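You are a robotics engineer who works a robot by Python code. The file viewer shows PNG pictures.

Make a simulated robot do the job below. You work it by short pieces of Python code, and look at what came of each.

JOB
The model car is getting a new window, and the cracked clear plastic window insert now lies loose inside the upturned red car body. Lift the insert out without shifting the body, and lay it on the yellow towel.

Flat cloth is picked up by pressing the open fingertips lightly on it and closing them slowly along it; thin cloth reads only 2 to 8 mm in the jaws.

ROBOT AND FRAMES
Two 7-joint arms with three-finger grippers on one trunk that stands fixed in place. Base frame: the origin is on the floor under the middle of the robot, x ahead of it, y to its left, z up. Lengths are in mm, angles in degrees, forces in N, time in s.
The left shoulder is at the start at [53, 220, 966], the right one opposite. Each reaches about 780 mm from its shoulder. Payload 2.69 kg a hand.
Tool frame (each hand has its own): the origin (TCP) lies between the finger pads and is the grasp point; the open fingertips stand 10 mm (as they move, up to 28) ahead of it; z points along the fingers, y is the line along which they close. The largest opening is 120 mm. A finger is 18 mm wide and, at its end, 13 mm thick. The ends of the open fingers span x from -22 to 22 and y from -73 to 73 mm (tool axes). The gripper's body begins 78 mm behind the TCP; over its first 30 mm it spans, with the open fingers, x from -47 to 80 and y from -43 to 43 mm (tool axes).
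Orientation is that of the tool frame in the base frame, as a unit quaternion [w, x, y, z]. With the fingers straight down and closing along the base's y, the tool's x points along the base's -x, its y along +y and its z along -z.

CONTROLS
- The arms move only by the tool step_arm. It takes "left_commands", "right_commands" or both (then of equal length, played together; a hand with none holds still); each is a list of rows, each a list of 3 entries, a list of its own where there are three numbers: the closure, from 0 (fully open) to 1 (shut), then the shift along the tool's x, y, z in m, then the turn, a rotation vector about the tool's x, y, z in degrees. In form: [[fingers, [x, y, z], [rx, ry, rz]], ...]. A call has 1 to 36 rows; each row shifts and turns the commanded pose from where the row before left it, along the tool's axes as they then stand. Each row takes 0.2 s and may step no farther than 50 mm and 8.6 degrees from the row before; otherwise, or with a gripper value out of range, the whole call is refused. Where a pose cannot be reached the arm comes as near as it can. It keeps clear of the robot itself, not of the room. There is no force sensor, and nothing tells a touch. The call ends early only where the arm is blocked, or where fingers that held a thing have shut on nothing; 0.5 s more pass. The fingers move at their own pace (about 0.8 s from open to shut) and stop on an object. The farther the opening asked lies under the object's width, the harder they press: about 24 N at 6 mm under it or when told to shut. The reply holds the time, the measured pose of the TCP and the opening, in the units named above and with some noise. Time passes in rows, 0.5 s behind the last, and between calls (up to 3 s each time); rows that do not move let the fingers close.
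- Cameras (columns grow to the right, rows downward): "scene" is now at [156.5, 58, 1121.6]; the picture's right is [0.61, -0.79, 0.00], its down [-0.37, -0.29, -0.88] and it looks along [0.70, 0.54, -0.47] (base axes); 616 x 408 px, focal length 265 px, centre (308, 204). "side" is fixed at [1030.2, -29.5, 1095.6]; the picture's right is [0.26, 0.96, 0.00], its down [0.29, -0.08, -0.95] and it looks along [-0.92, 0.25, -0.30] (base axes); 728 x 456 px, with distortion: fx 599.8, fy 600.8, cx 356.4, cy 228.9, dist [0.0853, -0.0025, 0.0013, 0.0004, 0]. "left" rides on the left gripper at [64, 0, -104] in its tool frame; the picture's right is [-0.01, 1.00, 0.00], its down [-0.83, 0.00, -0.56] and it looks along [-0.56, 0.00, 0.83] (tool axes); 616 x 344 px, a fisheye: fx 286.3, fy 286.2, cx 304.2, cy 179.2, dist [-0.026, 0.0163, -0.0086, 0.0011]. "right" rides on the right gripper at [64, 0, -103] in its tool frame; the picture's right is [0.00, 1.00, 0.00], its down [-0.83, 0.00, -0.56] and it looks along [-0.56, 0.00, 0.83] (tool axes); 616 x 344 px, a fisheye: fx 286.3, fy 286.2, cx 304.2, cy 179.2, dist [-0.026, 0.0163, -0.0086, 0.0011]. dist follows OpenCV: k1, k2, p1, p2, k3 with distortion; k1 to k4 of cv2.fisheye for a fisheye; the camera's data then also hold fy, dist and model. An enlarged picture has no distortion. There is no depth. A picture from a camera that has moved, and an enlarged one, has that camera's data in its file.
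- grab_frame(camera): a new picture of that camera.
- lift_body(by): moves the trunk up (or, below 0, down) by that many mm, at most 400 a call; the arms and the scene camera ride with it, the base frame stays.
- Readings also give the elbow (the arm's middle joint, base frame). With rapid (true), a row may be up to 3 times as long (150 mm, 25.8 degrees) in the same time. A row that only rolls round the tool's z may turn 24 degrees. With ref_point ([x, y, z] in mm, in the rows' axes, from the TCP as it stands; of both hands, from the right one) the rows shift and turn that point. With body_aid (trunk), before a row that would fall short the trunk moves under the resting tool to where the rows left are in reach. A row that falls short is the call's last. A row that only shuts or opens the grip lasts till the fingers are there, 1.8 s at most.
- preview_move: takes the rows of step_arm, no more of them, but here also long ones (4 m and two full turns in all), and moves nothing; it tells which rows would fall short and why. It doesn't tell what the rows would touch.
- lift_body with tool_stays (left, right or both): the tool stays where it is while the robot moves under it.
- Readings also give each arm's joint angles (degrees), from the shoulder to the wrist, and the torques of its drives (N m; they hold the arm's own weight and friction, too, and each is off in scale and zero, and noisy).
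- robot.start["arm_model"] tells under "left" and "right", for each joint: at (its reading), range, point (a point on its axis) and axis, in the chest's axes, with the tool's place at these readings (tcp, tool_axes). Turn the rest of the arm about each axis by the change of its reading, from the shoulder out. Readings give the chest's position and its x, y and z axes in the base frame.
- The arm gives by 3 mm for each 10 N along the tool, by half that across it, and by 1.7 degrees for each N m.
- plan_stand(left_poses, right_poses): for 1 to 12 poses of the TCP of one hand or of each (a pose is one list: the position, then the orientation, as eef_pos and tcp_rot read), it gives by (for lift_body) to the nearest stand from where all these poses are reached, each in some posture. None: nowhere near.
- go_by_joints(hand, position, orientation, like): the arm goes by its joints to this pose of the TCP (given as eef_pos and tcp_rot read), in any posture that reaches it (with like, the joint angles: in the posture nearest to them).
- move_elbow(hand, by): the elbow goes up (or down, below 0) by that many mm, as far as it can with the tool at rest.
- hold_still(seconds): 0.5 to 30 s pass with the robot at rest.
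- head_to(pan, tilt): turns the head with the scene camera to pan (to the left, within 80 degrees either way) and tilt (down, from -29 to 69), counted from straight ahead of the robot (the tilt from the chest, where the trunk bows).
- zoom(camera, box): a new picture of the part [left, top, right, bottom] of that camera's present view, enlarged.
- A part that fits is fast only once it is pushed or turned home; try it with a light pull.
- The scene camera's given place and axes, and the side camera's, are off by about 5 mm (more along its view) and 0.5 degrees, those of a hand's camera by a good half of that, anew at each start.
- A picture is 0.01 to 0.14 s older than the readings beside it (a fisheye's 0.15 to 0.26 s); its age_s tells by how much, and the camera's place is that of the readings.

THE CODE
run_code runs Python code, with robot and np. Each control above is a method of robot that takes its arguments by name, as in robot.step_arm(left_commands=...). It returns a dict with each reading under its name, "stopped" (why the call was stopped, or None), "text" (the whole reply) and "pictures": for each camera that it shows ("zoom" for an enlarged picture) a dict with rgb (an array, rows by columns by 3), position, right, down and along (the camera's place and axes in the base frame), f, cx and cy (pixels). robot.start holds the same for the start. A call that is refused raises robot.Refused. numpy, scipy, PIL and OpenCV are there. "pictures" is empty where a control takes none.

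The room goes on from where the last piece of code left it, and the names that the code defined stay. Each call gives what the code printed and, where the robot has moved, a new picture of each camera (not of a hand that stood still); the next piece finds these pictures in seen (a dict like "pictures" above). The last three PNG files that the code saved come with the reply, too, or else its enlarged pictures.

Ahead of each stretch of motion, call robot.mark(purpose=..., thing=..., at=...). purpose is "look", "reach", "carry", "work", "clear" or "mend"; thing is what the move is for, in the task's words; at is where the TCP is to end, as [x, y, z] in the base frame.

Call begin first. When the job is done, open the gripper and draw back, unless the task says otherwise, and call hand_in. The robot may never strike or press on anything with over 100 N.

Request:
begin()

```text
The code runs in /workdir/runs/start0.
time_s: 0.0
left_eef_pos: [332.9, 390.3, 1017.6]
left_tcp_rot: [0.0, 0.0, 1.0, 0.0]
left_opening: 120.1
left_joint angles: [169.6, -20.4, -79.3, 93.4, 41.0, -96.5, -71.2]
left_joint torques: [9.79, -1.55, -4.71, -3.84, -0.06, 0.08, 0.05]
left_elbow: [228.7, 144.1, 1188.6]
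right_eef_pos: [344.4, 1.6, 1020.1]
right_tcp_rot: [0.0, 0.0, 1.0, 0.0]
right_opening: 120.0
right_joint angles: [159.5, 10.7, 91.4, 83.2, 131.0, 102.7, -102.1]
right_joint torques: [10.59, 3.45, 3.74, -3.76, 0.1, -0.05, -0.03]
right_elbow: [268.7, -245.3, 1163.1]
trunk travel left (down, up): [-337.0, 100.0]
chest position: [35.5, -0.7, 974.7]
chest axes: [[0.8895, 0.0004, -0.4568], [-0.0004, 1.0, 0.0], [0.4568, 0.0002, 0.8895]]
head pan, tilt: [37.9, 27.8]
at 0 s; pictures: scene, right, left, side
```

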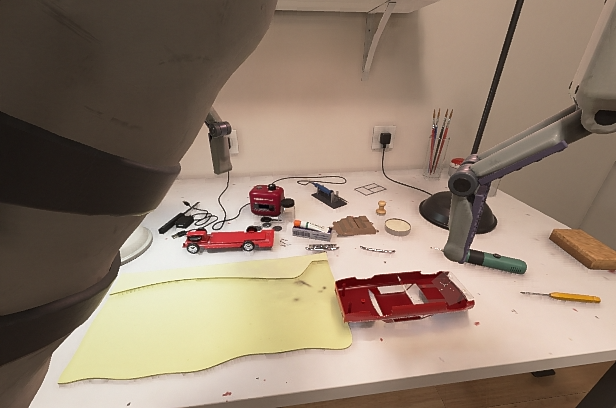

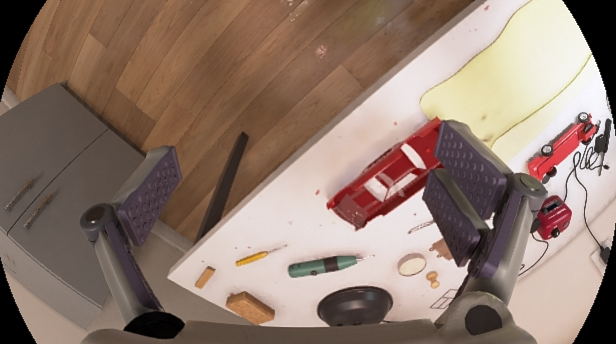

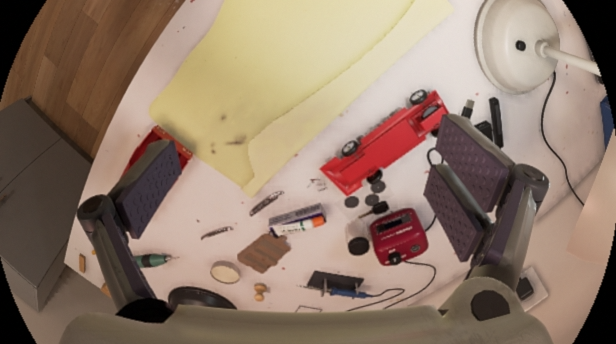

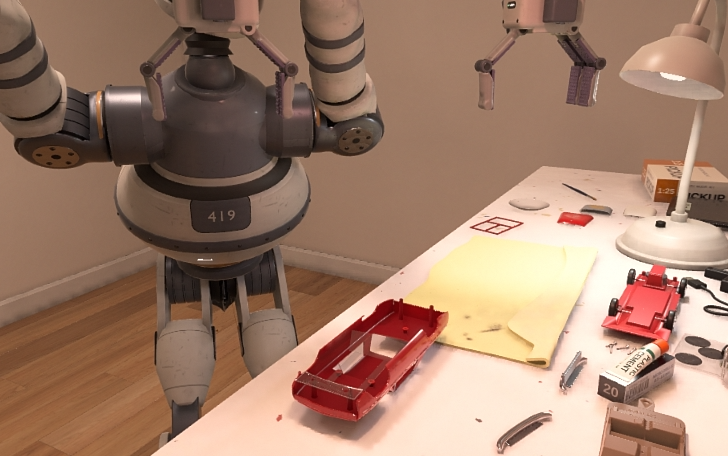

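```python
print(robot.start.keys())
print(robot.start['arm_model'])
for k,v in robot.start['pictures'].items(): print(k,{a:b for a,b in v.items() if a!='rgb'})
Z={}
Z['side']=robot.zoom(camera='side',box=[280,280,460,430])['pictures']['zoom']
Z['scene']=robot.zoom(camera='scene',box=[325,250,485,345])['pictures']['zoom']
Z['right']=robot.zoom(camera='right',box=[315,110,455,240])['pictures']['zoom']
for k,v in Z.items(): print(k,v['rgb'].shape,{a:b for a,b in v.items() if a!='rgb'})
```

```text
dict_keys(['stopped', 'text', 'time_s', 'left_eef_pos', 'left_tcp_rot', 'left_opening', 'left_joint angles', 'left_joint torques', 'left_elbow', 'right_eef_pos', 'right_tcp_rot', 'right_opening', 'right_joint angles', 'right_joint torques', 'right_elbow', 'trunk travel left (down, up)', 'chest position', 'chest axes', 'head pan, tilt', 'pictures', 'arm_model'])
{'left': {'at': [169.62, -20.36, -79.3, 93.36, 40.96, -96.47, -71.16], 'range': [[-66.0, 170.0], [-23.0, 147.0], [-147.0, 147.0], [2.0, 144.0], [-164.0, 164.0], [-115.0, 115.0], [-172.0, 172.0]], 'point': [[20.0, 154.2, 0.0], [20.0, 220.2, 0.0], [34.8, 189.8, 80.6], [76.1, 145.0, 277.1], [101.4, 217.5, 325.0], [144.2, 389.4, 370.4], [169.4, 389.4, 321.5]], 'axis': [[0.0, -1.0, 0.0], [-0.9836, 0.0, 0.1803], [-0.169, 0.3479, -0.9222], [-0.9549, 0.174, 0.2406], [-0.2339, -0.94, -0.2482], [0.841, -0.3237, 0.4334], [-0.4584, -0.0008, 0.8888]], 'slides': [False, False, False, False, False, False, False], 'tcp': [245.2, 389.6, 174.5], 'tool_axes': [[-0.8888, 0.0008, -0.4584], [0.0003, 1.0, 0.0011], [0.4584, 0.0008, -0.8888]]}, 'right': {'at': [159.54, 10.67, 91.41, 83.16, 131.03, 102.71, -102.12], 'range': [[-66.0, 170.0], [-23.0, 147.0], [-147.0, 147.0], [2.0, 144.0], [-164.0, 164.0], [-115.0, 115.0], [-172.0, 172.0]], 'point':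 [[20.0, -154.2, 0.0], [20.0, -220.2, 0.0], [50.0, -236.4, 80.4], [121.2, -246.3, 273.3], [137.8, -172.8, 323.5], [152.8, 1.4, 376.6], [178.0, 1.5, 327.7]], 'axis': [[0.0, -1.0, 0.0], [0.9369, 0.0, -0.3496], [0.3435, -0.1852, 0.9207], [-0.9382, -0.0242, 0.3452], [0.0822, 0.9534, 0.2903], [-0.8695, 0.211, -0.4467], [0.4571, 0.0007, -0.8894]], 'slides': [False, False, False, False, False, False, False], 'tcp': [253.6, 1.6, 180.5], 'tool_axes': [[-0.8894, 0.0012, -0.4571], [0.0007, 1.0, 0.0012], [0.4571, 0.0007, -0.8894]]}}
scene {'position': array([ 156.5,   58. , 1121.6]), 'right': array([ 0.6143, -0.7891,  0.    ]), 'down': array([-0.3684, -0.2868, -0.8844]), 'along': array([ 0.6978,  0.5432, -0.4668]), 'f': 264.6, 'cx': 308.0, 'cy': 204.0, 'age_s': 0.028}
right {'position': array([2.7930e+02, 4.0000e-01, 1.1215e+03]), 'right': array([-3.1e-03,  1.0e+00,  7.0e-04]), 'down': array([0.8321, 0.0022, 0.5548]), 'along': array([ 0.5548,  0.0024, -0.8321]), 'f': 286.3, 'cx': 304.2, 'cy': 179.2, 'fy': 286.2, 'dist': array([-0.026 ,  0.0163, -0.0086,  0.0011]), 'model': 'fisheye', 'age_s': 0.191}
left {'position': array([ 268.4,  390.3, 1122.4]), 'right': array([0.0054, 1.    , 0.    ]), 'down': array([ 0.8303, -0.0045,  0.5572]), 'along': array([ 0.5572, -0.003 , -0.8303]), 'f': 286.3, 'cx': 304.2, 'cy': 179.2, 'fy': 286.2, 'dist': array([-0.026 ,  0.0163, -0.0086,  0.0011]), 'model': 'fisheye', 'age_s': 0.213}
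side {'position': array([1030.2,  -29.5, 1095.6]), 'right': array([0.2641, 0.9645, 0.    ]), 'down': array([ 0.2889, -0.0791, -0.9541]), 'along': array([-0.9202,  0.252 , -0.2996]), 'f': 599.8, 'cx': 356.4, 'cy': 228.9, 'fy': 600.8, 'dist': array([ 0.0853, -0.0025,  0.0013,  0.0004,  0.    ]), 'model': 'radial', 'age_s': 0.047}
side (453, 728, 3) {'position': array([1030.2,  -29.5, 1095.6]), 'right': array([0.2641, 0.9645, 0.    ]), 'down': array([ 0.2889, -0.0791, -0.9541]), 'along': array([-0.9202,  0.252 , -0.2996]), 'f': 1839.8, 'cx': 322.6, 'cy': -156.1, 'age_s': 0.047}
scene (408, 616, 3) {'position': array([ 156.5,   58. , 1121.6]), 'right': array([ 0.6143, -0.7891,  0.    ]), 'down': array([-0.3684, -0.2868, -0.8844]), 'along': array([ 0.6978,  0.5432, -0.4668]), 'f': 1018.8, 'cx': -65.4, 'cy': -156.0, 'age_s': 0.028}
right (616, 616, 3) {'position': array([2.7930e+02, 4.0000e-01, 1.1215e+03]), 'right': array([-3.1e-03,  1.0e+00,  7.0e-04]), 'down': array([0.8321, 0.0022, 0.5548]), 'along': array([ 0.5548,  0.0024, -0.8321]), 'f': 1095.2, 'cx': -41.7, 'cy': 326.8, 'age_s': 0.191}
at 0 s; pictures: 002_zoom.png, 003_zoom.png, 004_zoom.png
```

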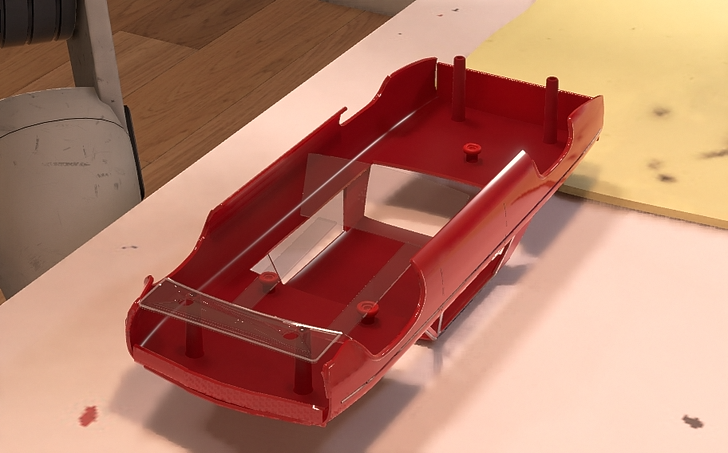

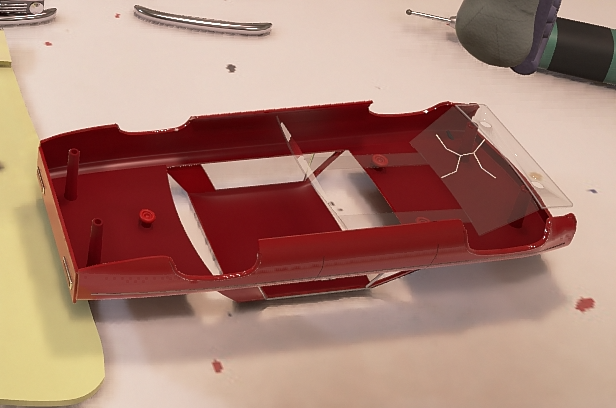

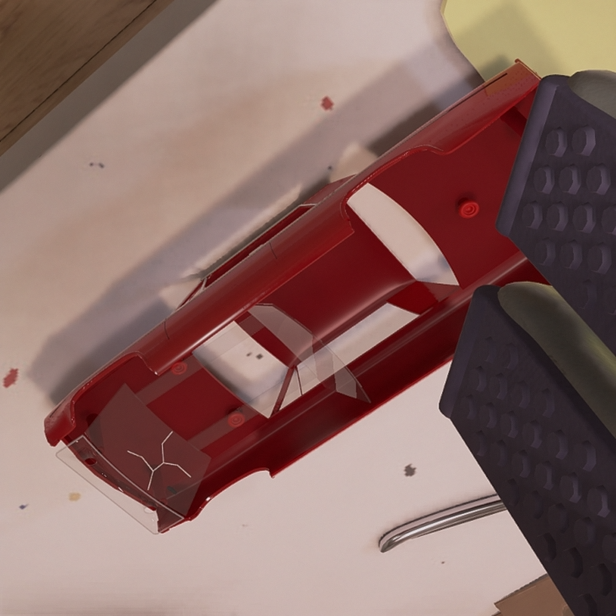

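```python
Z['side2']=robot.zoom(camera='side',box=[285,325,405,410])['pictures']['zoom']
Z['scene2']=robot.zoom(camera='scene',box=[385,255,487,323])['pictures']['zoom']
Z['right2']=robot.zoom(camera='right',box=[322,160,402,235])['pictures']['zoom']
for k,v in Z.items(): print(k,v['rgb'].shape,{a:b for a,b in v.items() if a!='rgb'})
```

```text
side (453, 728, 3) {'position': array([1030.2,  -29.5, 1095.6]), 'right': array([0.2641, 0.9645, 0.    ]), 'down': array([ 0.2889, -0.0791, -0.9541]), 'along': array([-0.9202,  0.252 , -0.2996]), 'f': 1839.8, 'cx': 322.6, 'cy': -156.1, 'age_s': 0.047}
scene (408, 616, 3) {'position': array([ 156.5,   58. , 1121.6]), 'right': array([ 0.6143, -0.7891,  0.    ]), 'down': array([-0.3684, -0.2868, -0.8844]), 'along': array([ 0.6978,  0.5432, -0.4668]), 'f': 1018.8, 'cx': -65.4, 'cy': -156.0, 'age_s': 0.028}
right (616, 616, 3) {'position': array([2.7930e+02, 4.0000e-01, 1.1215e+03]), 'right': array([-3.1e-03,  1.0e+00,  7.0e-04]), 'down': array([0.8321, 0.0022, 0.5548]), 'along': array([ 0.5548,  0.0024, -0.8321]), 'f': 1095.2, 'cx': -41.7, 'cy': 326.8, 'age_s': 0.191}
side2 (453, 728, 3) {'position': array([1030.2,  -29.5, 1095.6]), 'right': array([0.2641, 0.9645, 0.    ]), 'down': array([ 0.2889, -0.0791, -0.9541]), 'along': array([-0.9202,  0.252 , -0.2996]), 'f': 3249.0, 'cx': 425.4, 'cy': -517.6, 'age_s': 0.047}
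scene2 (408, 616, 3) {'position': array([ 156.5,   58. , 1121.6]), 'right': array([ 0.6143, -0.7891,  0.    ]), 'down': array([-0.3684, -0.2868, -0.8844]), 'along': array([ 0.6978,  0.5432, -0.4668]), 'f': 1587.7, 'cx': -460.0, 'cy': -306.0, 'age_s': 0.028}
right2 (616, 616, 3) {'position': array([2.7930e+02, 4.0000e-01, 1.1215e+03]), 'right': array([-3.1e-03,  1.0e+00,  7.0e-04]), 'down': array([0.8321, 0.0022, 0.5548]), 'along': array([ 0.5548,  0.0024, -0.8321]), 'f': 2056.8, 'cx': -128.5, 'cy': 167.6, 'age_s': 0.191}
at 0 s; pictures: 005_zoom.png, 006_zoom.png, 007_zoom.png
```

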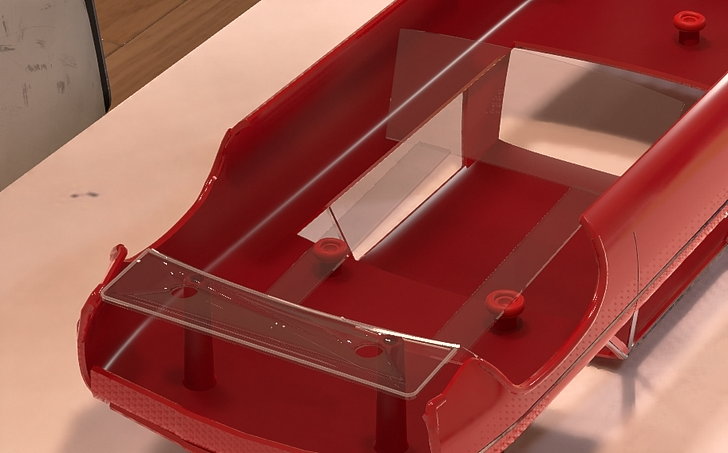

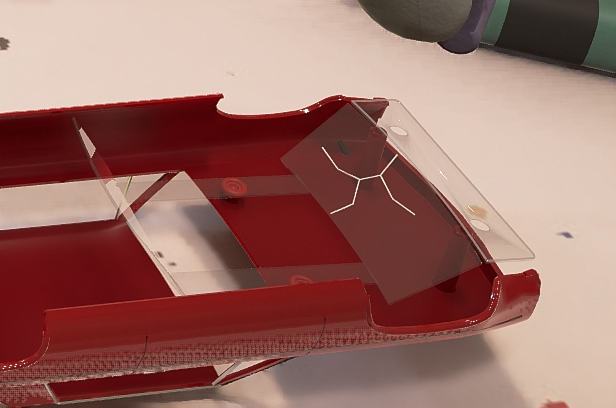

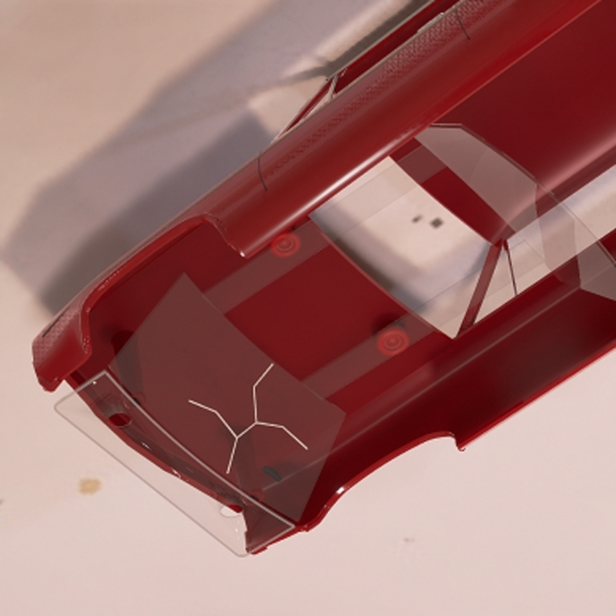

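```python
def ray(c,uv):
    d=np.array(c['along'])+np.array(c['right'])*(uv[0]-c['cx'])/c['f']+np.array(c['down'])*(uv[1]-c['cy'])/c.get('fy',c['f'])
    return np.array(c['position'],float),d/np.linalg.norm(d)
def tri(obs):
    A=np.zeros((3,3));b=np.zeros(3);R=[]
    for c,uv in obs:
        o,d=ray(c,uv);M=np.eye(3)-np.outer(d,d);A+=M;b+=M@o;R.append((o,M))
    p=np.linalg.solve(A,b)
    return p,[round(float(np.linalg.norm(M@(p-o))),1) for o,M in R]
def proj(c,p):
    v=np.array(p)-c['position'];z=v@c['along']
    return np.array([c['cx']+c['f']*(v@c['right'])/z,c['cy']+c.get('fy',c['f'])*(v@c['down'])/z])
F={'A':[(100,297),(535,257),(54,408)],'B':[(410,398),(398,100),(243,557)],'C':[(150,250),(487,263),(105,372)],'D':[(459,347),(351,101),(297,527)],
'hn':[(184,291),(480,225),(119,419)],'hf':[(369,351),(398,130),(232,510)],'E':[None,(389,304),(184,272)],'F':[None,(280,160),(346,412)],
'pn':[(329,248),(302,281),(286,243)],'pf':[(505,301),(234,186),(392,342)],'G':[(400,29),None,(462,126)],'c1':[None,(359,179),(256,423)],'c2':[None,(381,175),(238,437)]}
P={}
for k,v in F.items():
    p,r=tri([(Z[n],uv) for n,uv in zip(['side2','scene2','right2'],v) if uv]);P[k]=p;print(k,p.round(1),r)
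F2={'p3':[(472,149),(147,215),(469,209)],'postn':[(459,58),(96,221),None],'postf':[(552,79),(74,151),None],'cornN':[(436,59),(76,270),(519,60)],'cornF':[(602,97),(40,141),None],'spot':[(88,415),(585,304),(11,377)],'spot2':[(693,421),(231,68),(410,470)],'spot3':[None,(217,366),(327,103)]}
for k,v in F2.items():
    p,r=tri([(Z[n],uv) for n,uv in zip(['side','scene','right'],v) if uv]);P[k]=p;print(k,p.round(1),r)
```

```text
A [551.3  39.8 800. ] [5.0, 4.0, 1.5]
B [594.   82.4 799.5] [5.1, 4.4, 0.9]
C [540.8  49.7 801.1] [5.7, 4.6, 1.8]
D [584.1  93.  800.6] [5.4, 4.5, 1.2]
hn [554.1  53.4 800.4] [5.2, 4.1, 1.5]
hf [580.   79.1 800. ] [5.2, 4.1, 1.4]
E [529.2  64.  783.2] [1.6, 1.6]
F [566.  101.8 783.5] [1.7, 1.7]
pn [521.8  86.5 784.7] [5.1, 3.8, 1.4]
pf [547.4 111.8 784.1] [5.6, 4.2, 1.6]
G [481.5 112.4 805.5] [3.4, 3.4]
c1 [562.6  81.  791.2] [1.6, 1.6]
c2 [561.9  76.3 796.3] [1.7, 1.7]
p3 [455.1 179.7 783.9] [5.7, 4.1, 1.6]
postn [421.1 187.1 805.3] [4.5, 4.5]
postf [448.7 213.8 805.2] [4.8, 4.8]
cornN [400.8 181.7 795.1] [8.0, 1.7, 7.2]
cornF [452.3 232.7 797. ] [4.8, 4.8]
spot [543.8  24.2 760.2] [5.1, 4.1, 1.4]
spot2 [596.5 200.4 758.6] [6.0, 4.6, 1.4]
spot3 [426.2 129.4 757.7] [1.4, 1.4]
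at 0 s; pictures: none, as the robot has not moved
```

```python
from PIL import Image, ImageDraw
import cv2
def save(c,name,s=2,g=0.7):
    im=(255*(c['rgb']/255.)**g).astype(np.uint8)
    Image.fromarray(im).resize((int(im.shape[1]*s),int(im.shape[0]*s)),Image.LANCZOS).save(name)
Z['side3']=robot.zoom(camera='side',box=[335,320,415,380])['pictures']['zoom']
Z['scene3']=robot.zoom(camera='scene',box=[385,265,445,310])['pictures']['zoom']
Z['right3']=robot.zoom(camera='right',box=[360,160,420,215])['pictures']['zoom']
for k in ['side3','scene3','right3']:
    v=Z[k];print(k,v['rgb'].shape,v['f'],v['cx'],v['cy']);save(v,k+'.png',1.6)
```

```text
side3 (453, 728, 3) 4590.8 222.0 -693.9
scene3 (408, 616, 3) 2399.2 -662.1 -553.1
right3 (616, 616, 3) 2298.0 -416.5 236.7
at 0 s; pictures: side3.png, scene3.png, right3.png
```

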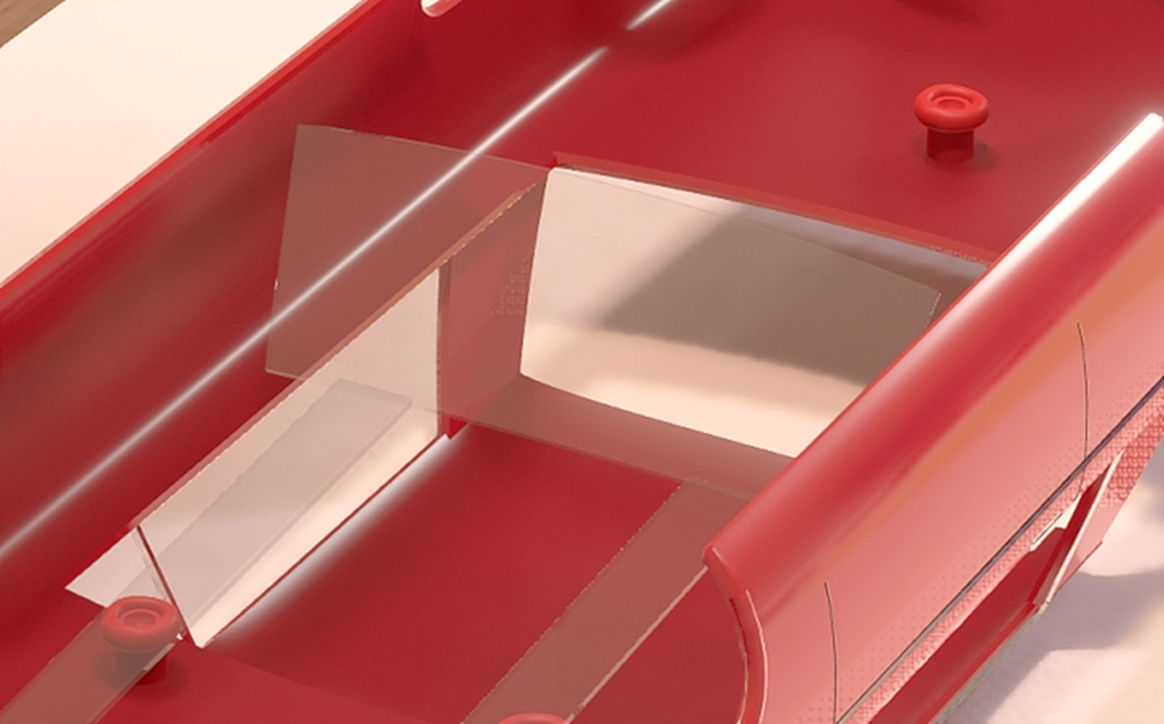

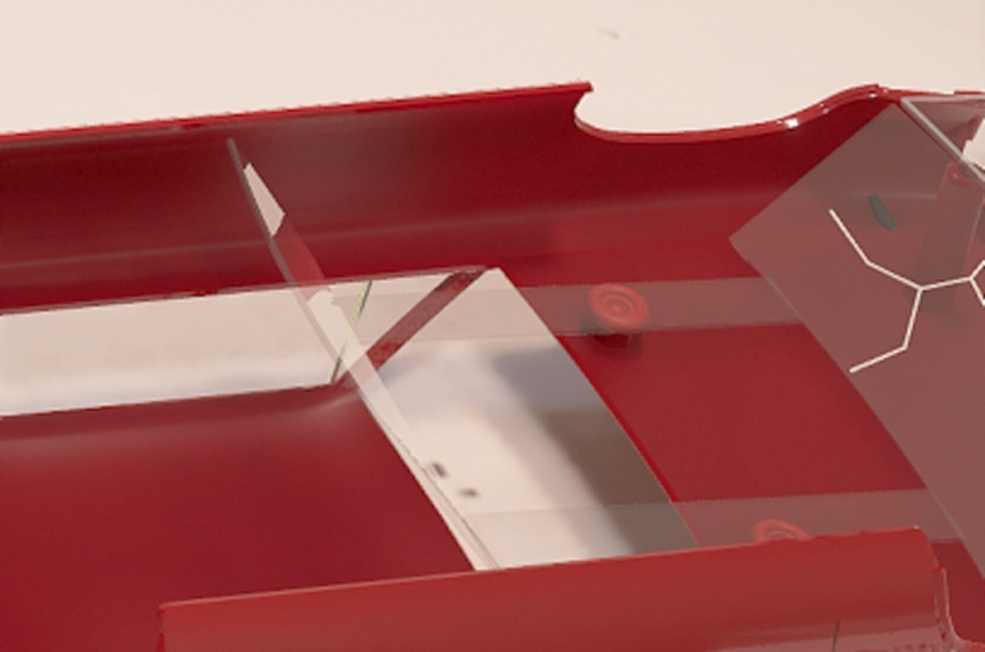

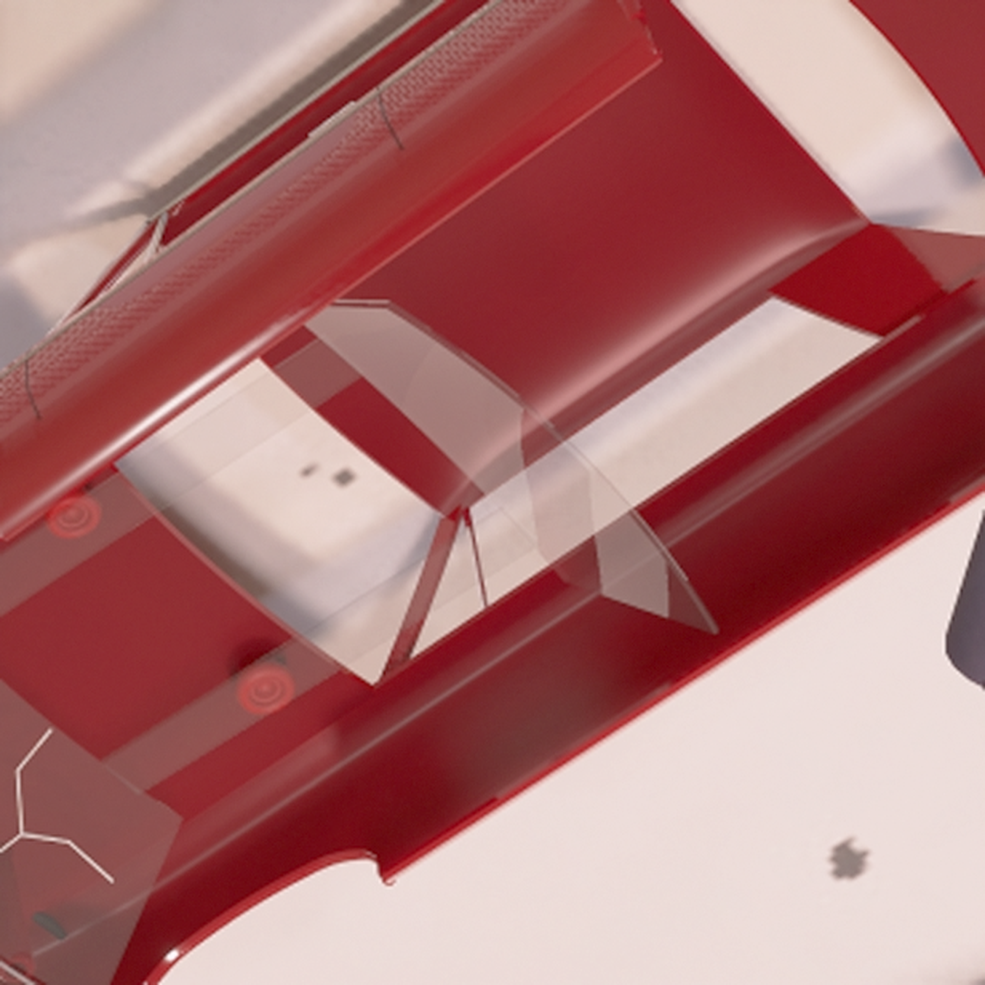

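```python
Z['sideT']=robot.zoom(camera='side',box=[395,225,625,385])['pictures']['zoom']
Z['sceneT']=robot.zoom(camera='scene',box=[220,215,420,360])['pictures']['zoom']
Z['leftT']=robot.zoom(camera='left',box=[130,60,330,260])['pictures']['zoom']
for k in ['sideT','sceneT','leftT']:
    v=Z[k];print(k,v['rgb'].shape,v['f'],v['cx'],v['cy']);save(v,k+'.png',1.6,1)
```

```text
sideT (453, 728, 3) 1712.9 -68.0 11.3
sceneT (408, 616, 3) 744.6 274.2 -31.0
leftT (616, 616, 3) 716.6 546.1 373.4
at 0 s; pictures: sideT.png, sceneT.png, leftT.png
```

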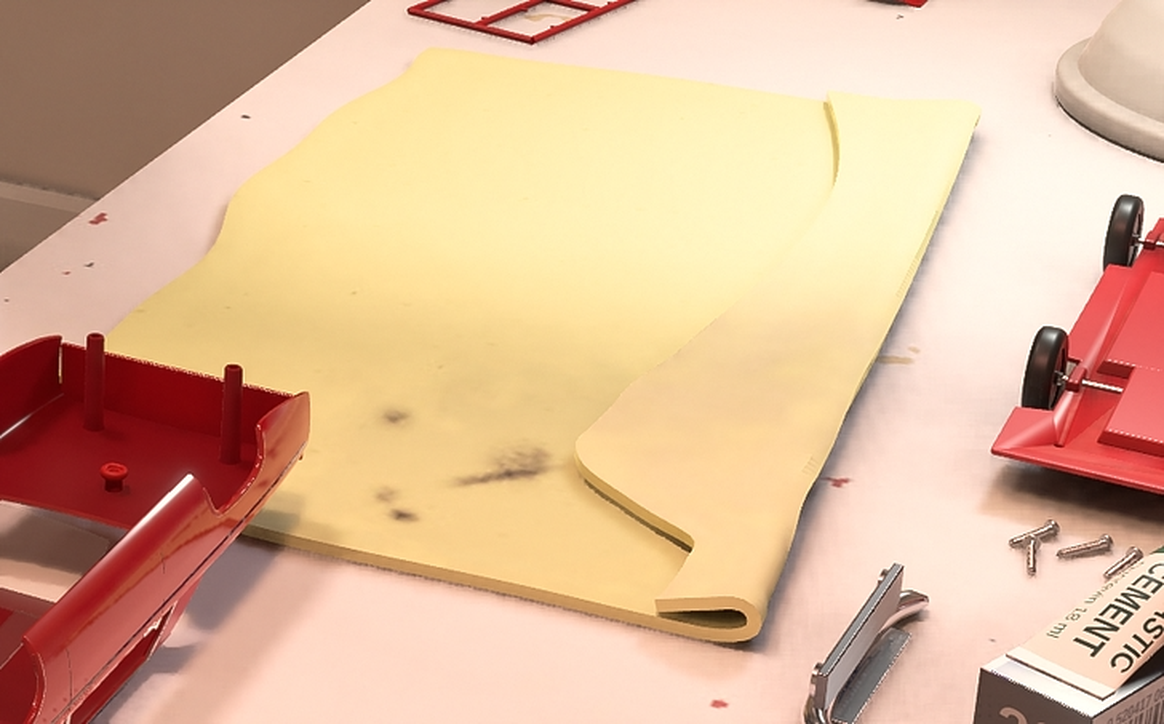

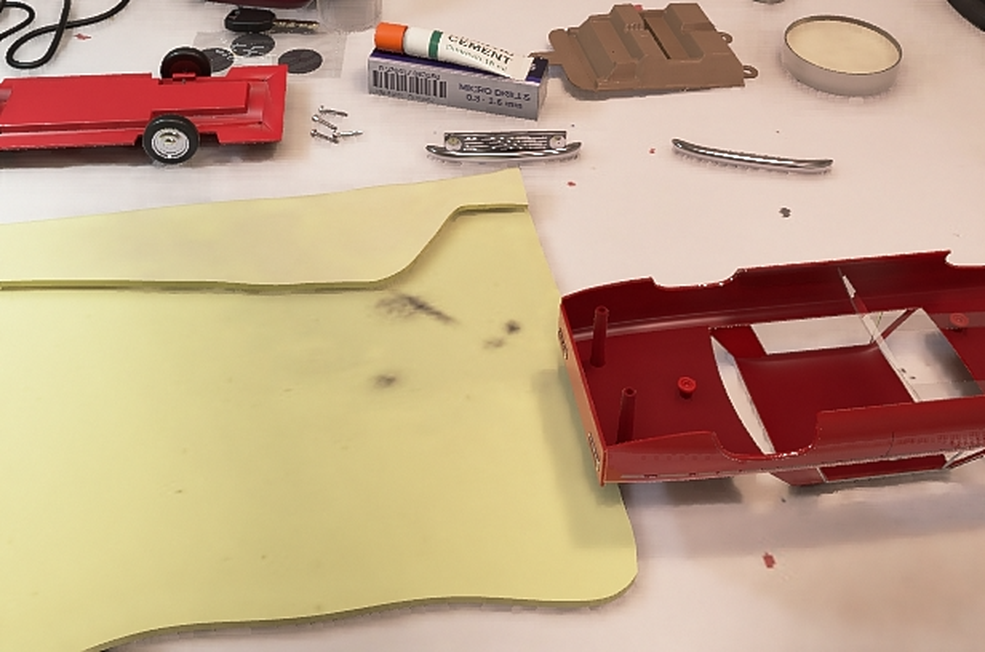

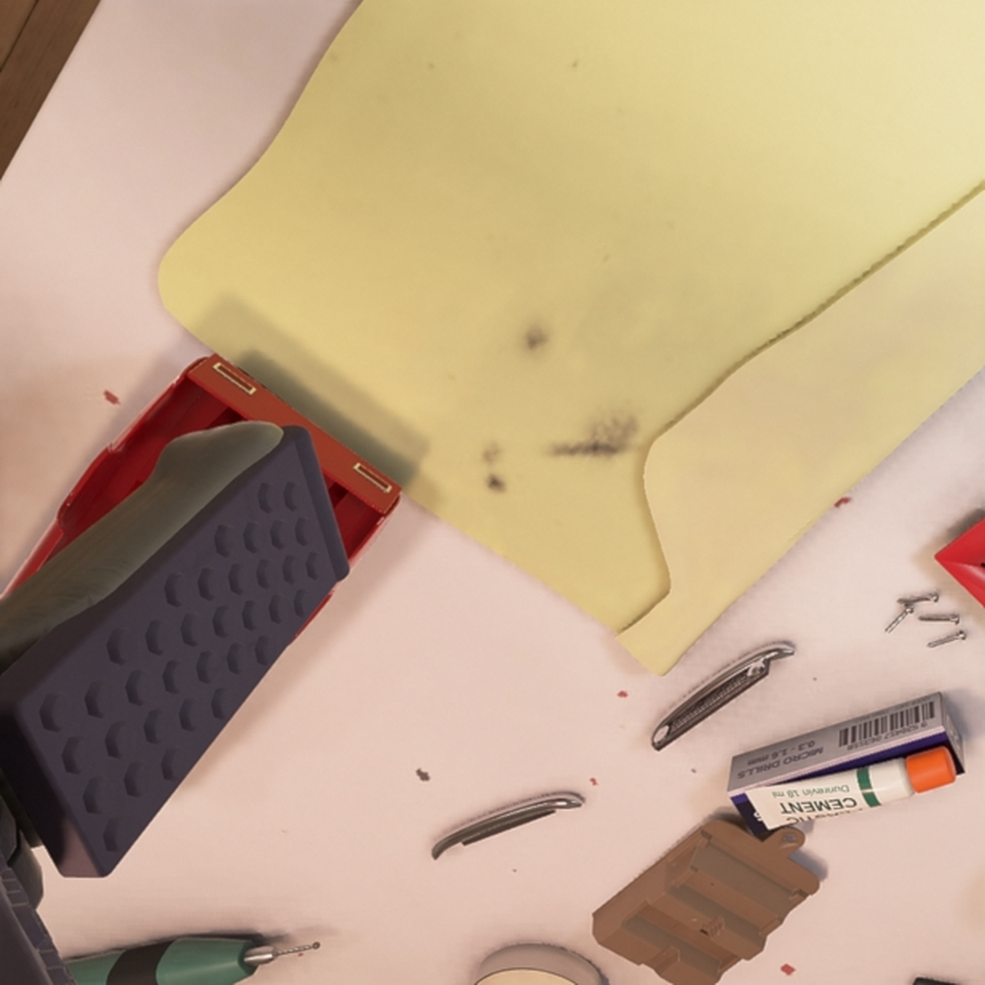

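```python
from scipy.optimize import least_squares
from scipy.spatial.transform import Rotation as Rot
OBS={}
def add(k,n,uv,s=1):
    OBS.setdefault(k,[]).append((n,(uv[0]/s,uv[1]/s)))
for k,v in F.items():
    for n,uv in zip(['side2','scene2','right2'],v):
        if uv: add(k,n,uv)
for k,v in F2.items():
    if k=='cornN': continue
    for n,uv in zip(['side','scene','right'],v):
        if uv: add(k,n,uv)
for k,n,uv in [('H','side3',(940,293)),('H','scene3',(231,140)),('H','right3',(717,632)),('sn','side3',(411,398)),('sn','right3',(360,376)),('sf','side3',(686,479)),('sf','right3',(501,508)),
 ('wFf','side3',(707,553)),('wFf','scene3',(590,85)),('wFf','right3',(390,882)),('wNf','scene3',(918,529)),('wNr','scene3',(162,606)),('wNr','right3',(660,57)),('wFr','side3',(1157,117)),
 ('t1','sideT',(396,416)),('t1','sceneT',(385,381)),('t1','leftT',(535,340)),('t2','sideT',(403,516)),('t2','sceneT',(513,327)),('t2','leftT',(495,483)),
 ('s4','sideT',(718,704)),('s4','sceneT',(572,184)),('s4','leftT',(622,694)),('s5','sideT',(838,482)),('s5','leftT',(842,502)),('spot2','leftT',(423,774)),('spot3','leftT',(111,397)),
 ('t3','sideT',(354,293)),('t3','sceneT',(179,492)),('t3','leftT',(575,64)),('t4','sideT',(237,293)),('t4','sceneT',(263,557)),('t4','leftT',(431,65))]:
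    add(k,n,uv,1.6)
add('wNf','side2',(229,130));add('wNf','right2',(243,257));add('wNr','side',(346,108));add('wFr','scene',(192,116))
def camof(n):
    for c in ['side','scene','right','left']:
        if n.startswith(c): return c
CAMS=['side','scene','right','left']
def adj(c,x):
    R=np.array([c['right'],c['down'],c['along']]).T
    R2=R@Rot.from_rotvec(np.radians(x[3:])).as_matrix()
    d=dict(c);d['position']=c['position']+R@x[:3];d['right'],d['down'],d['along']=R2.T
    return d
def bundle():
    keys=[k for k in OBS if len(OBS[k])>1]
    p0=np.array([tri([(Z[n],uv) for n,uv in OBS[k]])[0] for k in keys])
    sig=np.array([[3,3,6,.3,.3,.3]]*2+[[1.7,1.7,3,.18,.18,.18]]*2)
    def res(x):
        cx=x[:24].reshape(4,6);pp=x[24:].reshape(-1,3);r=list((cx/sig).ravel())
        cc={n:adj(Z[n],cx[CAMS.index(camof(n))]) for n in Z}
        for k,p in zip(keys,pp):
            for n,uv in OBS[k]:
                c=cc[n];r+=list((proj(c,p)-uv)/c['f']*np.linalg.norm(p-c['position'])/0.35)
        return np.array(r)
    s=least_squares(res,np.r_[np.zeros(24),p0.ravel()],loss='soft_l1',f_scale=2)
    return s.x[:24].reshape(4,6),dict(zip(keys,s.x[24:].reshape(-1,3))),s
CX,P,s=bundle();print(CX.round(2),np.sqrt((s.fun**2).mean()))
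def cam(n): return adj(Z[n],CX[CAMS.index(camof(n))])
v=(P['B']-P['A'])+(P['D']-P['C'])+(P['H']-P['G']);v[2]=0;v/=np.linalg.norm(v);u=np.array([-v[1],v[0],0]);O=(P['A']+P['B'])/2;O[2]=0
print(u,v,O)
def loc(p): return np.array([(p-O)@u,(p-O)@v,p[2]])
for k in P: print(k,P[k].round(1),loc(P[k]).round(1),tri([(cam(n),uv) for n,uv in OBS[k]])[1])
```

```text
[[-2.69 -0.76 -0.32 -0.19 -0.17  0.25]
 [ 0.3  -2.33  1.21  0.3  -0.15  0.14]
 [ 0.75  0.39 -0.71 -0.07  0.06  0.31]
 [-0.16 -0.98  2.85  0.19  0.04 -0.28]] 1.0585154367690466
[-0.70826355  0.70594811  0.        ] [0.70594811 0.70826355 0.        ] [574.17581061  60.77872      0.        ]
A [553.   39.5 801.1] [  0.  -30.  801.1] [0.1, 0.1, 0.1]
B [595.4  82.  800.9] [ -0.   30.  800.9] [0.1, 0.3, 0.4]
C [542.3  49.3 802.1] [ 14.5 -30.6 802.1] [0.6, 0.6, 0.4]
D [585.3  92.7 802.1] [ 14.6  30.5 802.1] [0.3, 0.3, 0.1]
hn [555.7  53.1 801.5] [  7.7 -18.5 801.5] [0.2, 0.1, 0.1]
hf [581.3  78.8 801.3] [  7.6  17.8 801.3] [0.1, 0.1, 0.1]
E [530.1  66.2 785.7] [ 35.  -27.3 785.7] [0.1, 0.1]
F [568.1 104.2 785.1] [ 35.   26.5 785.1] [0.1, 0.1]
pn [523.3  86.3 785.9] [ 54.  -17.9 785.9] [0.2, 0.5, 0.4]
pf [548.7 111.6 785.6] [ 53.9  17.9 785.6] [0.2, 0.0, 0.2]
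G [482.  110.4 806. ] [100.3 -30.  806. ] [0.0, 0.0]
c1 [564.4  83.3 793. ] [ 22.9   9.1 793. ] [0.0, 0.0]
c2 [563.7  78.6 798. ] [ 20.    5.2 798. ] [0.1, 0.1]
p3 [456.1 179.2 785.5] [1.672e+02 6.000e-01 7.855e+02] [0.1, 0.1, 0.1]
postn [422.5 185.9 806.6] [195.7 -18.5 806.6] [0.4, 0.4]
postf [449.8 212.5 806.5] [195.2  19.7 806.5] [0.1, 0.1]
cornF [453.3 231.4 798.4] [206.   35.5 798.4] [0.2, 0.2]
spot [545.6  24.  761.2] [ -5.7 -46.2 761.2] [0.2, 0.1, 0.2]
spot2 [597.3 199.9 760.5] [ 81.8 114.9 760.5] [0.2, 0.1, 0.2, 0.1]
spot3 [427.3 131.8 760.6] [154.1 -53.4 760.6] [0.2, 0.0, 0.2]
H [524.5 152.9 805.8] [100.2  30.2 805.8] [0.3, 0.3, 0.1]
sn [501.7 114.6 789.8] [ 89.3 -13.1 789.8] [0.3, 0.3]
sf [519.8 133.1 789.3] [ 89.6  12.8 789.3] [0.1, 0.1]
wFf [559.3 122.3 806.5] [ 53.9  33.1 806.5] [0.1, 0.3, 0.5]
wNf [511.7  73.4 805.7] [ 53.1 -35.1 805.7] [1.3, 2.0, 0.8]
wNr [452.9 132.1 806.7] [136.2 -35.1 806.7] [0.0, 0.0, 0.0]
wFr [500.5 182.  806.2] [137.8  33.8 806.2] [0.5, 0.5]
t1 [405.6 279.6 763.9] [273.8  36.  763.9] [0.1, 0.2, 0.3]
t2 [458.5 256.7 763.7] [220.2  57.1 763.7] [0.1, 0.3, 0.3]
s4 [554.5 288.8 760.6] [174.9 147.6 760.6] [0.1, 0.1, 0.1]
s5 [467.3 377.6 760.6] [299.4 148.9 760.6] [0.3, 0.3]
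t3 [323.7 304.3 763.7] [349.3  -4.3 763.7] [0.1, 0.2, 0.1]
t4 [323.5 264.1 766.7] [321.1 -33.  766.7] [2.1, 2.2, 0.0]
at 0 s; pictures: none, as the robot has not moved
```

```python
def onz(n,uv,z,s=1):
    o,d=ray(cam(n),(uv[0]/s,uv[1]/s));return o+d*(z-o[2])/d[2]
def onv(n,uv,vv,s=1):
    o,d=ray(cam(n),(uv[0]/s,uv[1]/s));return o+d*(vv-(o-O)@v)/(d@v)
def W(a,b,z): return O+a*u+b*v+np.array([0,0,z])
print('rear pane top')
for uv in [(388,301),(460,355),(524,403),(590,463),(640,517),(690,582),(717,632)]: print(loc(onz('right3',uv,806,1.6)).round(1))
for uv in [(299,125),(420,139),(550,164),(720,212),(830,250),(940,293)]: print(' side',loc(onz('side3',uv,806,1.6)).round(1))
print('bottom corners',loc(onv('side3',(265,371),-27,1.6)),loc(onv('right3',(566,582),27,1.6)))
print('front wall')
for z in [782,785,788,791]:
    print(z,[loc(onz('side',uv,z)).round(1)[:2] for uv in [(133,347),(225,388),(322,408)]],[loc(onz('scene2',uv,z)).round(1)[:2] for uv in [(388,142),(430,186),(485,255)]])
Z['sideF']=robot.zoom(camera='side',box=[120,0,320,130])['pictures']['zoom']
Z['sideFL']=robot.zoom(camera='side',box=[450,0,630,120])['pictures']['zoom']
Z['sceneF']=robot.zoom(camera='scene',box=[420,80,616,280])['pictures']['zoom']
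for k in ['sideF','sideFL','sceneF']: save(Z[k],k+'.png',1.6,.8)
c=adj(robot.start['pictures']['scene'],CX[1])
for uv in [(58,382),(350,345),(326,253),(112,277),(111,293),(200,279),(297,277),(240,356),(150,376)]:
    o,d=ray(c,uv);p=o+d*(764-o[2])/d[2];print(uv,p.round(0),loc(p).round(0))
```

```text
rear pane top
[100.5 -30.4 806. ]
[101.8 -19.7 806. ]
[103. -10. 806.]
[103.4   1.3 806. ]
[103.1  11.  806. ]
[102.   22.2 806. ]
[100.2  30.1 806. ]
 side [100.4 -29.9 806. ]
 side [103.2 -19.6 806. ]
 side [104.5  -7.8 806. ]
 side [103.9   8.6 806. ]
 side [102.4  19.5 806. ]
 side [100.2  30.6 806. ]
bottom corners [ 89.45658904 -27.         788.52183469] [ 88.54456623  27.         788.76870551]
front wall
782 [array([  4.9, -36.3]), array([ 0.6, -0.5]), array([ 6. , 29.1])] [array([-3.5, 32.2]), array([-5. , 13.9]), array([ -4.1, -12. ])]
785 [array([  1.2, -33.6]), array([-3.1,  2. ]), array([ 2.2, 31.3])] [array([-0.9, 29.4]), array([-2.4, 11.2]), array([ -1.5, -14.5])]
788 [array([ -2.6, -30.8]), array([-6.8,  4.4]), array([-1.6, 33.5])] [array([ 1.7, 26.5]), array([0.3, 8.5]), array([  1.1, -17. ])]
791 [array([ -6.3, -28. ]), array([-10.5,   6.9]), array([-5.3, 35.6])] [array([ 4.3, 23.6]), array([2.9, 5.8]), array([  3.8, -19.5])]
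(58, 382) [114. 434. 764.] [589. -60. 764.]
(350, 345) [389. 163. 764.] [203. -58. 764.]
(326, 253) [544. 312. 764.] [199. 156. 764.]
(112, 277) [230. 596. 764.] [621. 136. 764.]
(111, 293) [214. 551. 764.] [602.  93. 764.]
(200, 279) [331. 457. 764.] [451. 109. 764.]
(297, 277) [449. 314. 764.] [268.  91. 764.]
(240, 356) [280. 276. 764.] [360. -55. 764.]
(150, 376) [191. 348. 764.] [475. -67. 764.]
at 0 s; pictures: sideF.png, sideFL.png, sceneF.png
```

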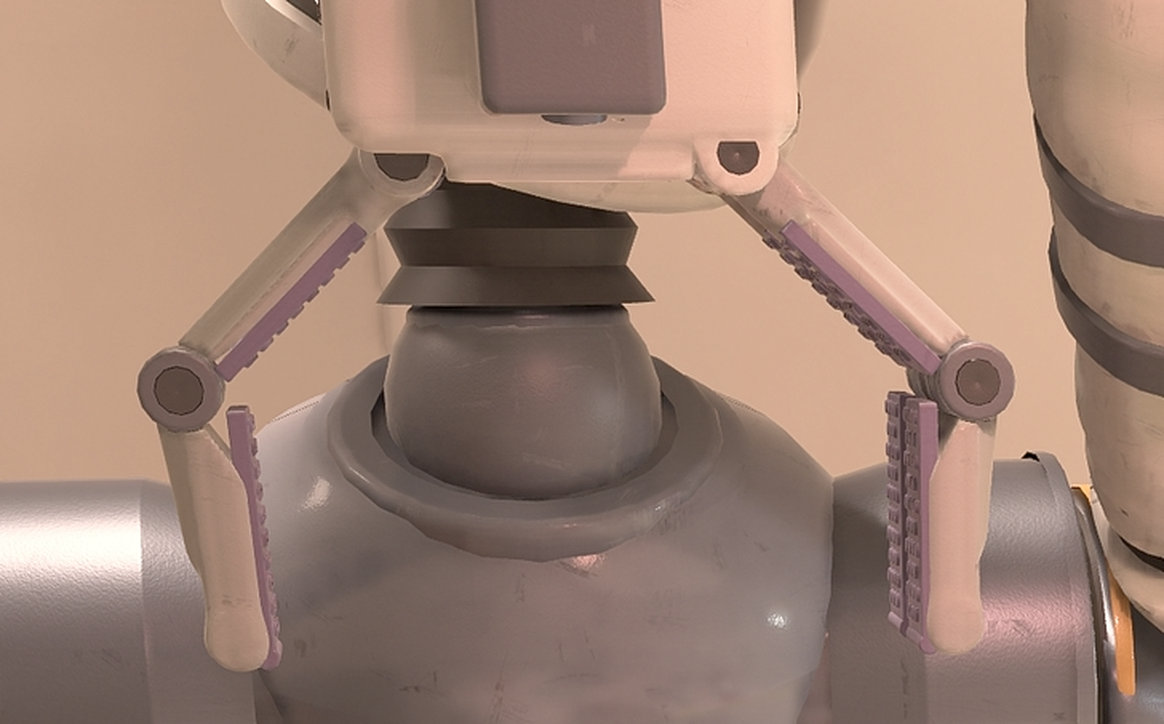

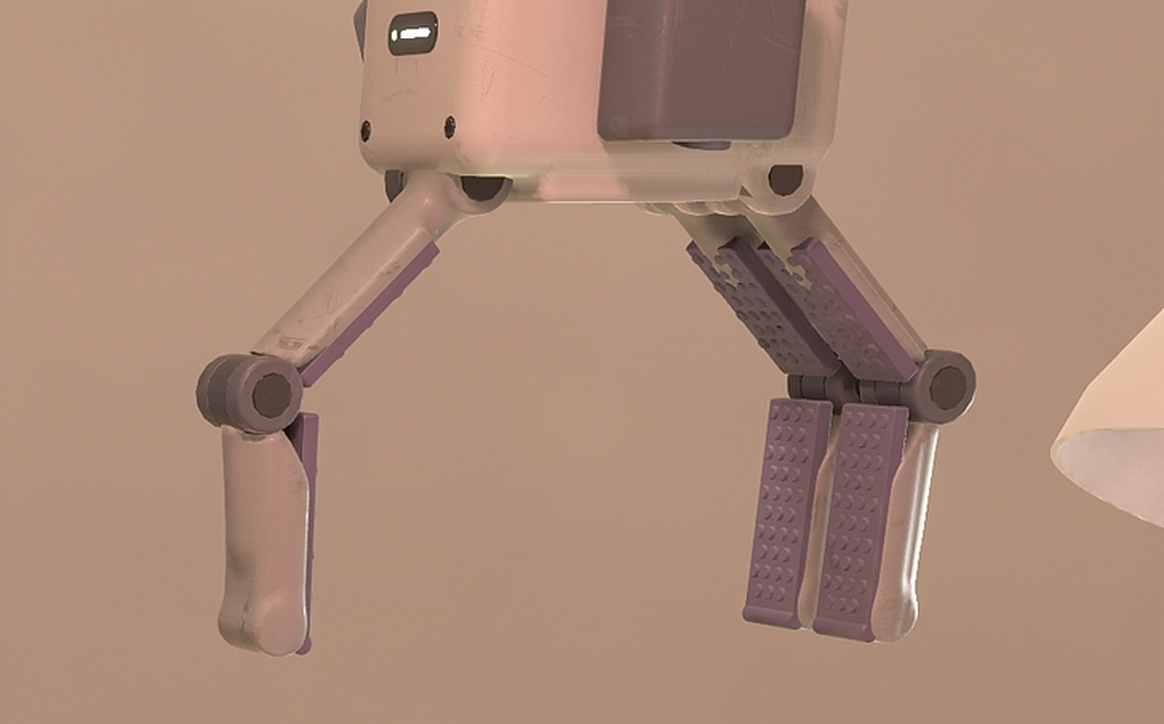

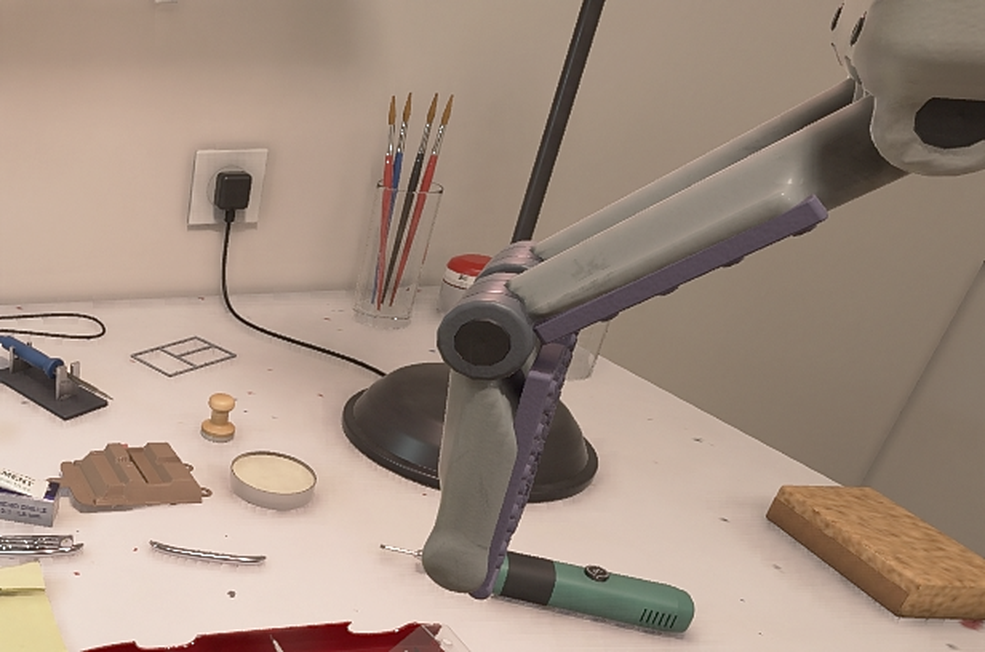

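```python
c=adj(robot.start['pictures']['scene'],CX[1])
o,d=ray(c,(458,215));p=o+d*(765-o[2])/d[2];print('lamp base',p,loc(p))
o,d=ray(c,(520,0));print('pole top seen',o+d*np.linalg.norm((p-o)[:2])/np.linalg.norm(d[:2]))
# finger pivots
for uv,x in [((738,157),344.4+24),((979,380),344.4+23),((178,390),344.4+10),((401,160),344.4+20),((245,670),344.4+8),((950,653),344.4+21)]:
    o,d=ray(cam('sideF'),(uv[0]/1.6,uv[1]/1.6));print(uv,(o+d*(x-o[0])/d[0]-np.array(robot.start['right_eef_pos'])).round(1))
def q2R(q): return Rot.from_quat([q[1],q[2],q[3],q[0]])
def R2q(R): q=R.as_quat();return [float(q[3]),float(q[0]),float(q[1]),float(q[2])]
def frame(y,z):
    y=y/np.linalg.norm(y);z=z-y*(y@z);z=z/np.linalg.norm(z);return Rot.from_matrix(np.array([np.cross(y,z),y,z]).T)
def rows(p0,R0,poses):
    out=[];p=np.array(p0,float);R=R0
    for g,p1,R1 in poses:
        out.append([float(g),(R.inv().apply(np.array(p1)-p)/1000).tolist(),np.degrees((R.inv()*R1).as_rotvec()).tolist()]);p=np.array(p1,float);R=R1
    return out
DN=np.array([0,0,-1.])
RG=frame(u,DN)
for h,ut in [('left',370),('right',320)]:
    p0=robot.start[h+'_eef_pos'];R0=q2R(robot.start[h+'_tcp_rot'])
    r=robot.preview_move(**{h+'_commands':rows(p0,R0,[(0,W(52,0,870),RG),(0,W(52,0,811),RG),(0,W(52,0,880),RG),(0,W(ut,20,870),RG),(0,W(ut,20,790),RG)])})
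    print(h,W(ut,20,790),r['text'])
```

```text
lamp base [896.00417606 122.08094501 765.        ] [-184.66311135  270.61225935  765.        ]
pole top seen [ 895.71280434  125.40432522 1232.67385616]
(738, 157) [24.  31.4 84.4]
(979, 380) [23.  74.7 43.9]
(178, 390) [ 10.  -71.5  44.1]
(401, 160) [ 20.  -28.5  84.1]
(245, 670) [  8.  -64.9  -7.4]
(950, 653) [21.  67.4 -7.7]
left [326.23725838 336.14479329 790.        ] left hand would fall short: row 1, 2, 3, 4, 5 (row 1: joint 1, 2 at its end (1 is at the shoulder); short by 351.0 mm and 40.0 degrees; another posture of the arm reaches the last pose; with body_aid the robot looks for a place from which the rows are in reach)
right [361.65043602 300.84738758 790.        ] right hand would fall short: row 1, 2, 3, 4, 5 (row 1: the arm is stretched; short by 51.0 mm and 9.0 degrees; no clear posture reaches the last pose from here; with body_aid the robot looks for a place from which the rows are in reach)
at 0 s; pictures: scene, side
```

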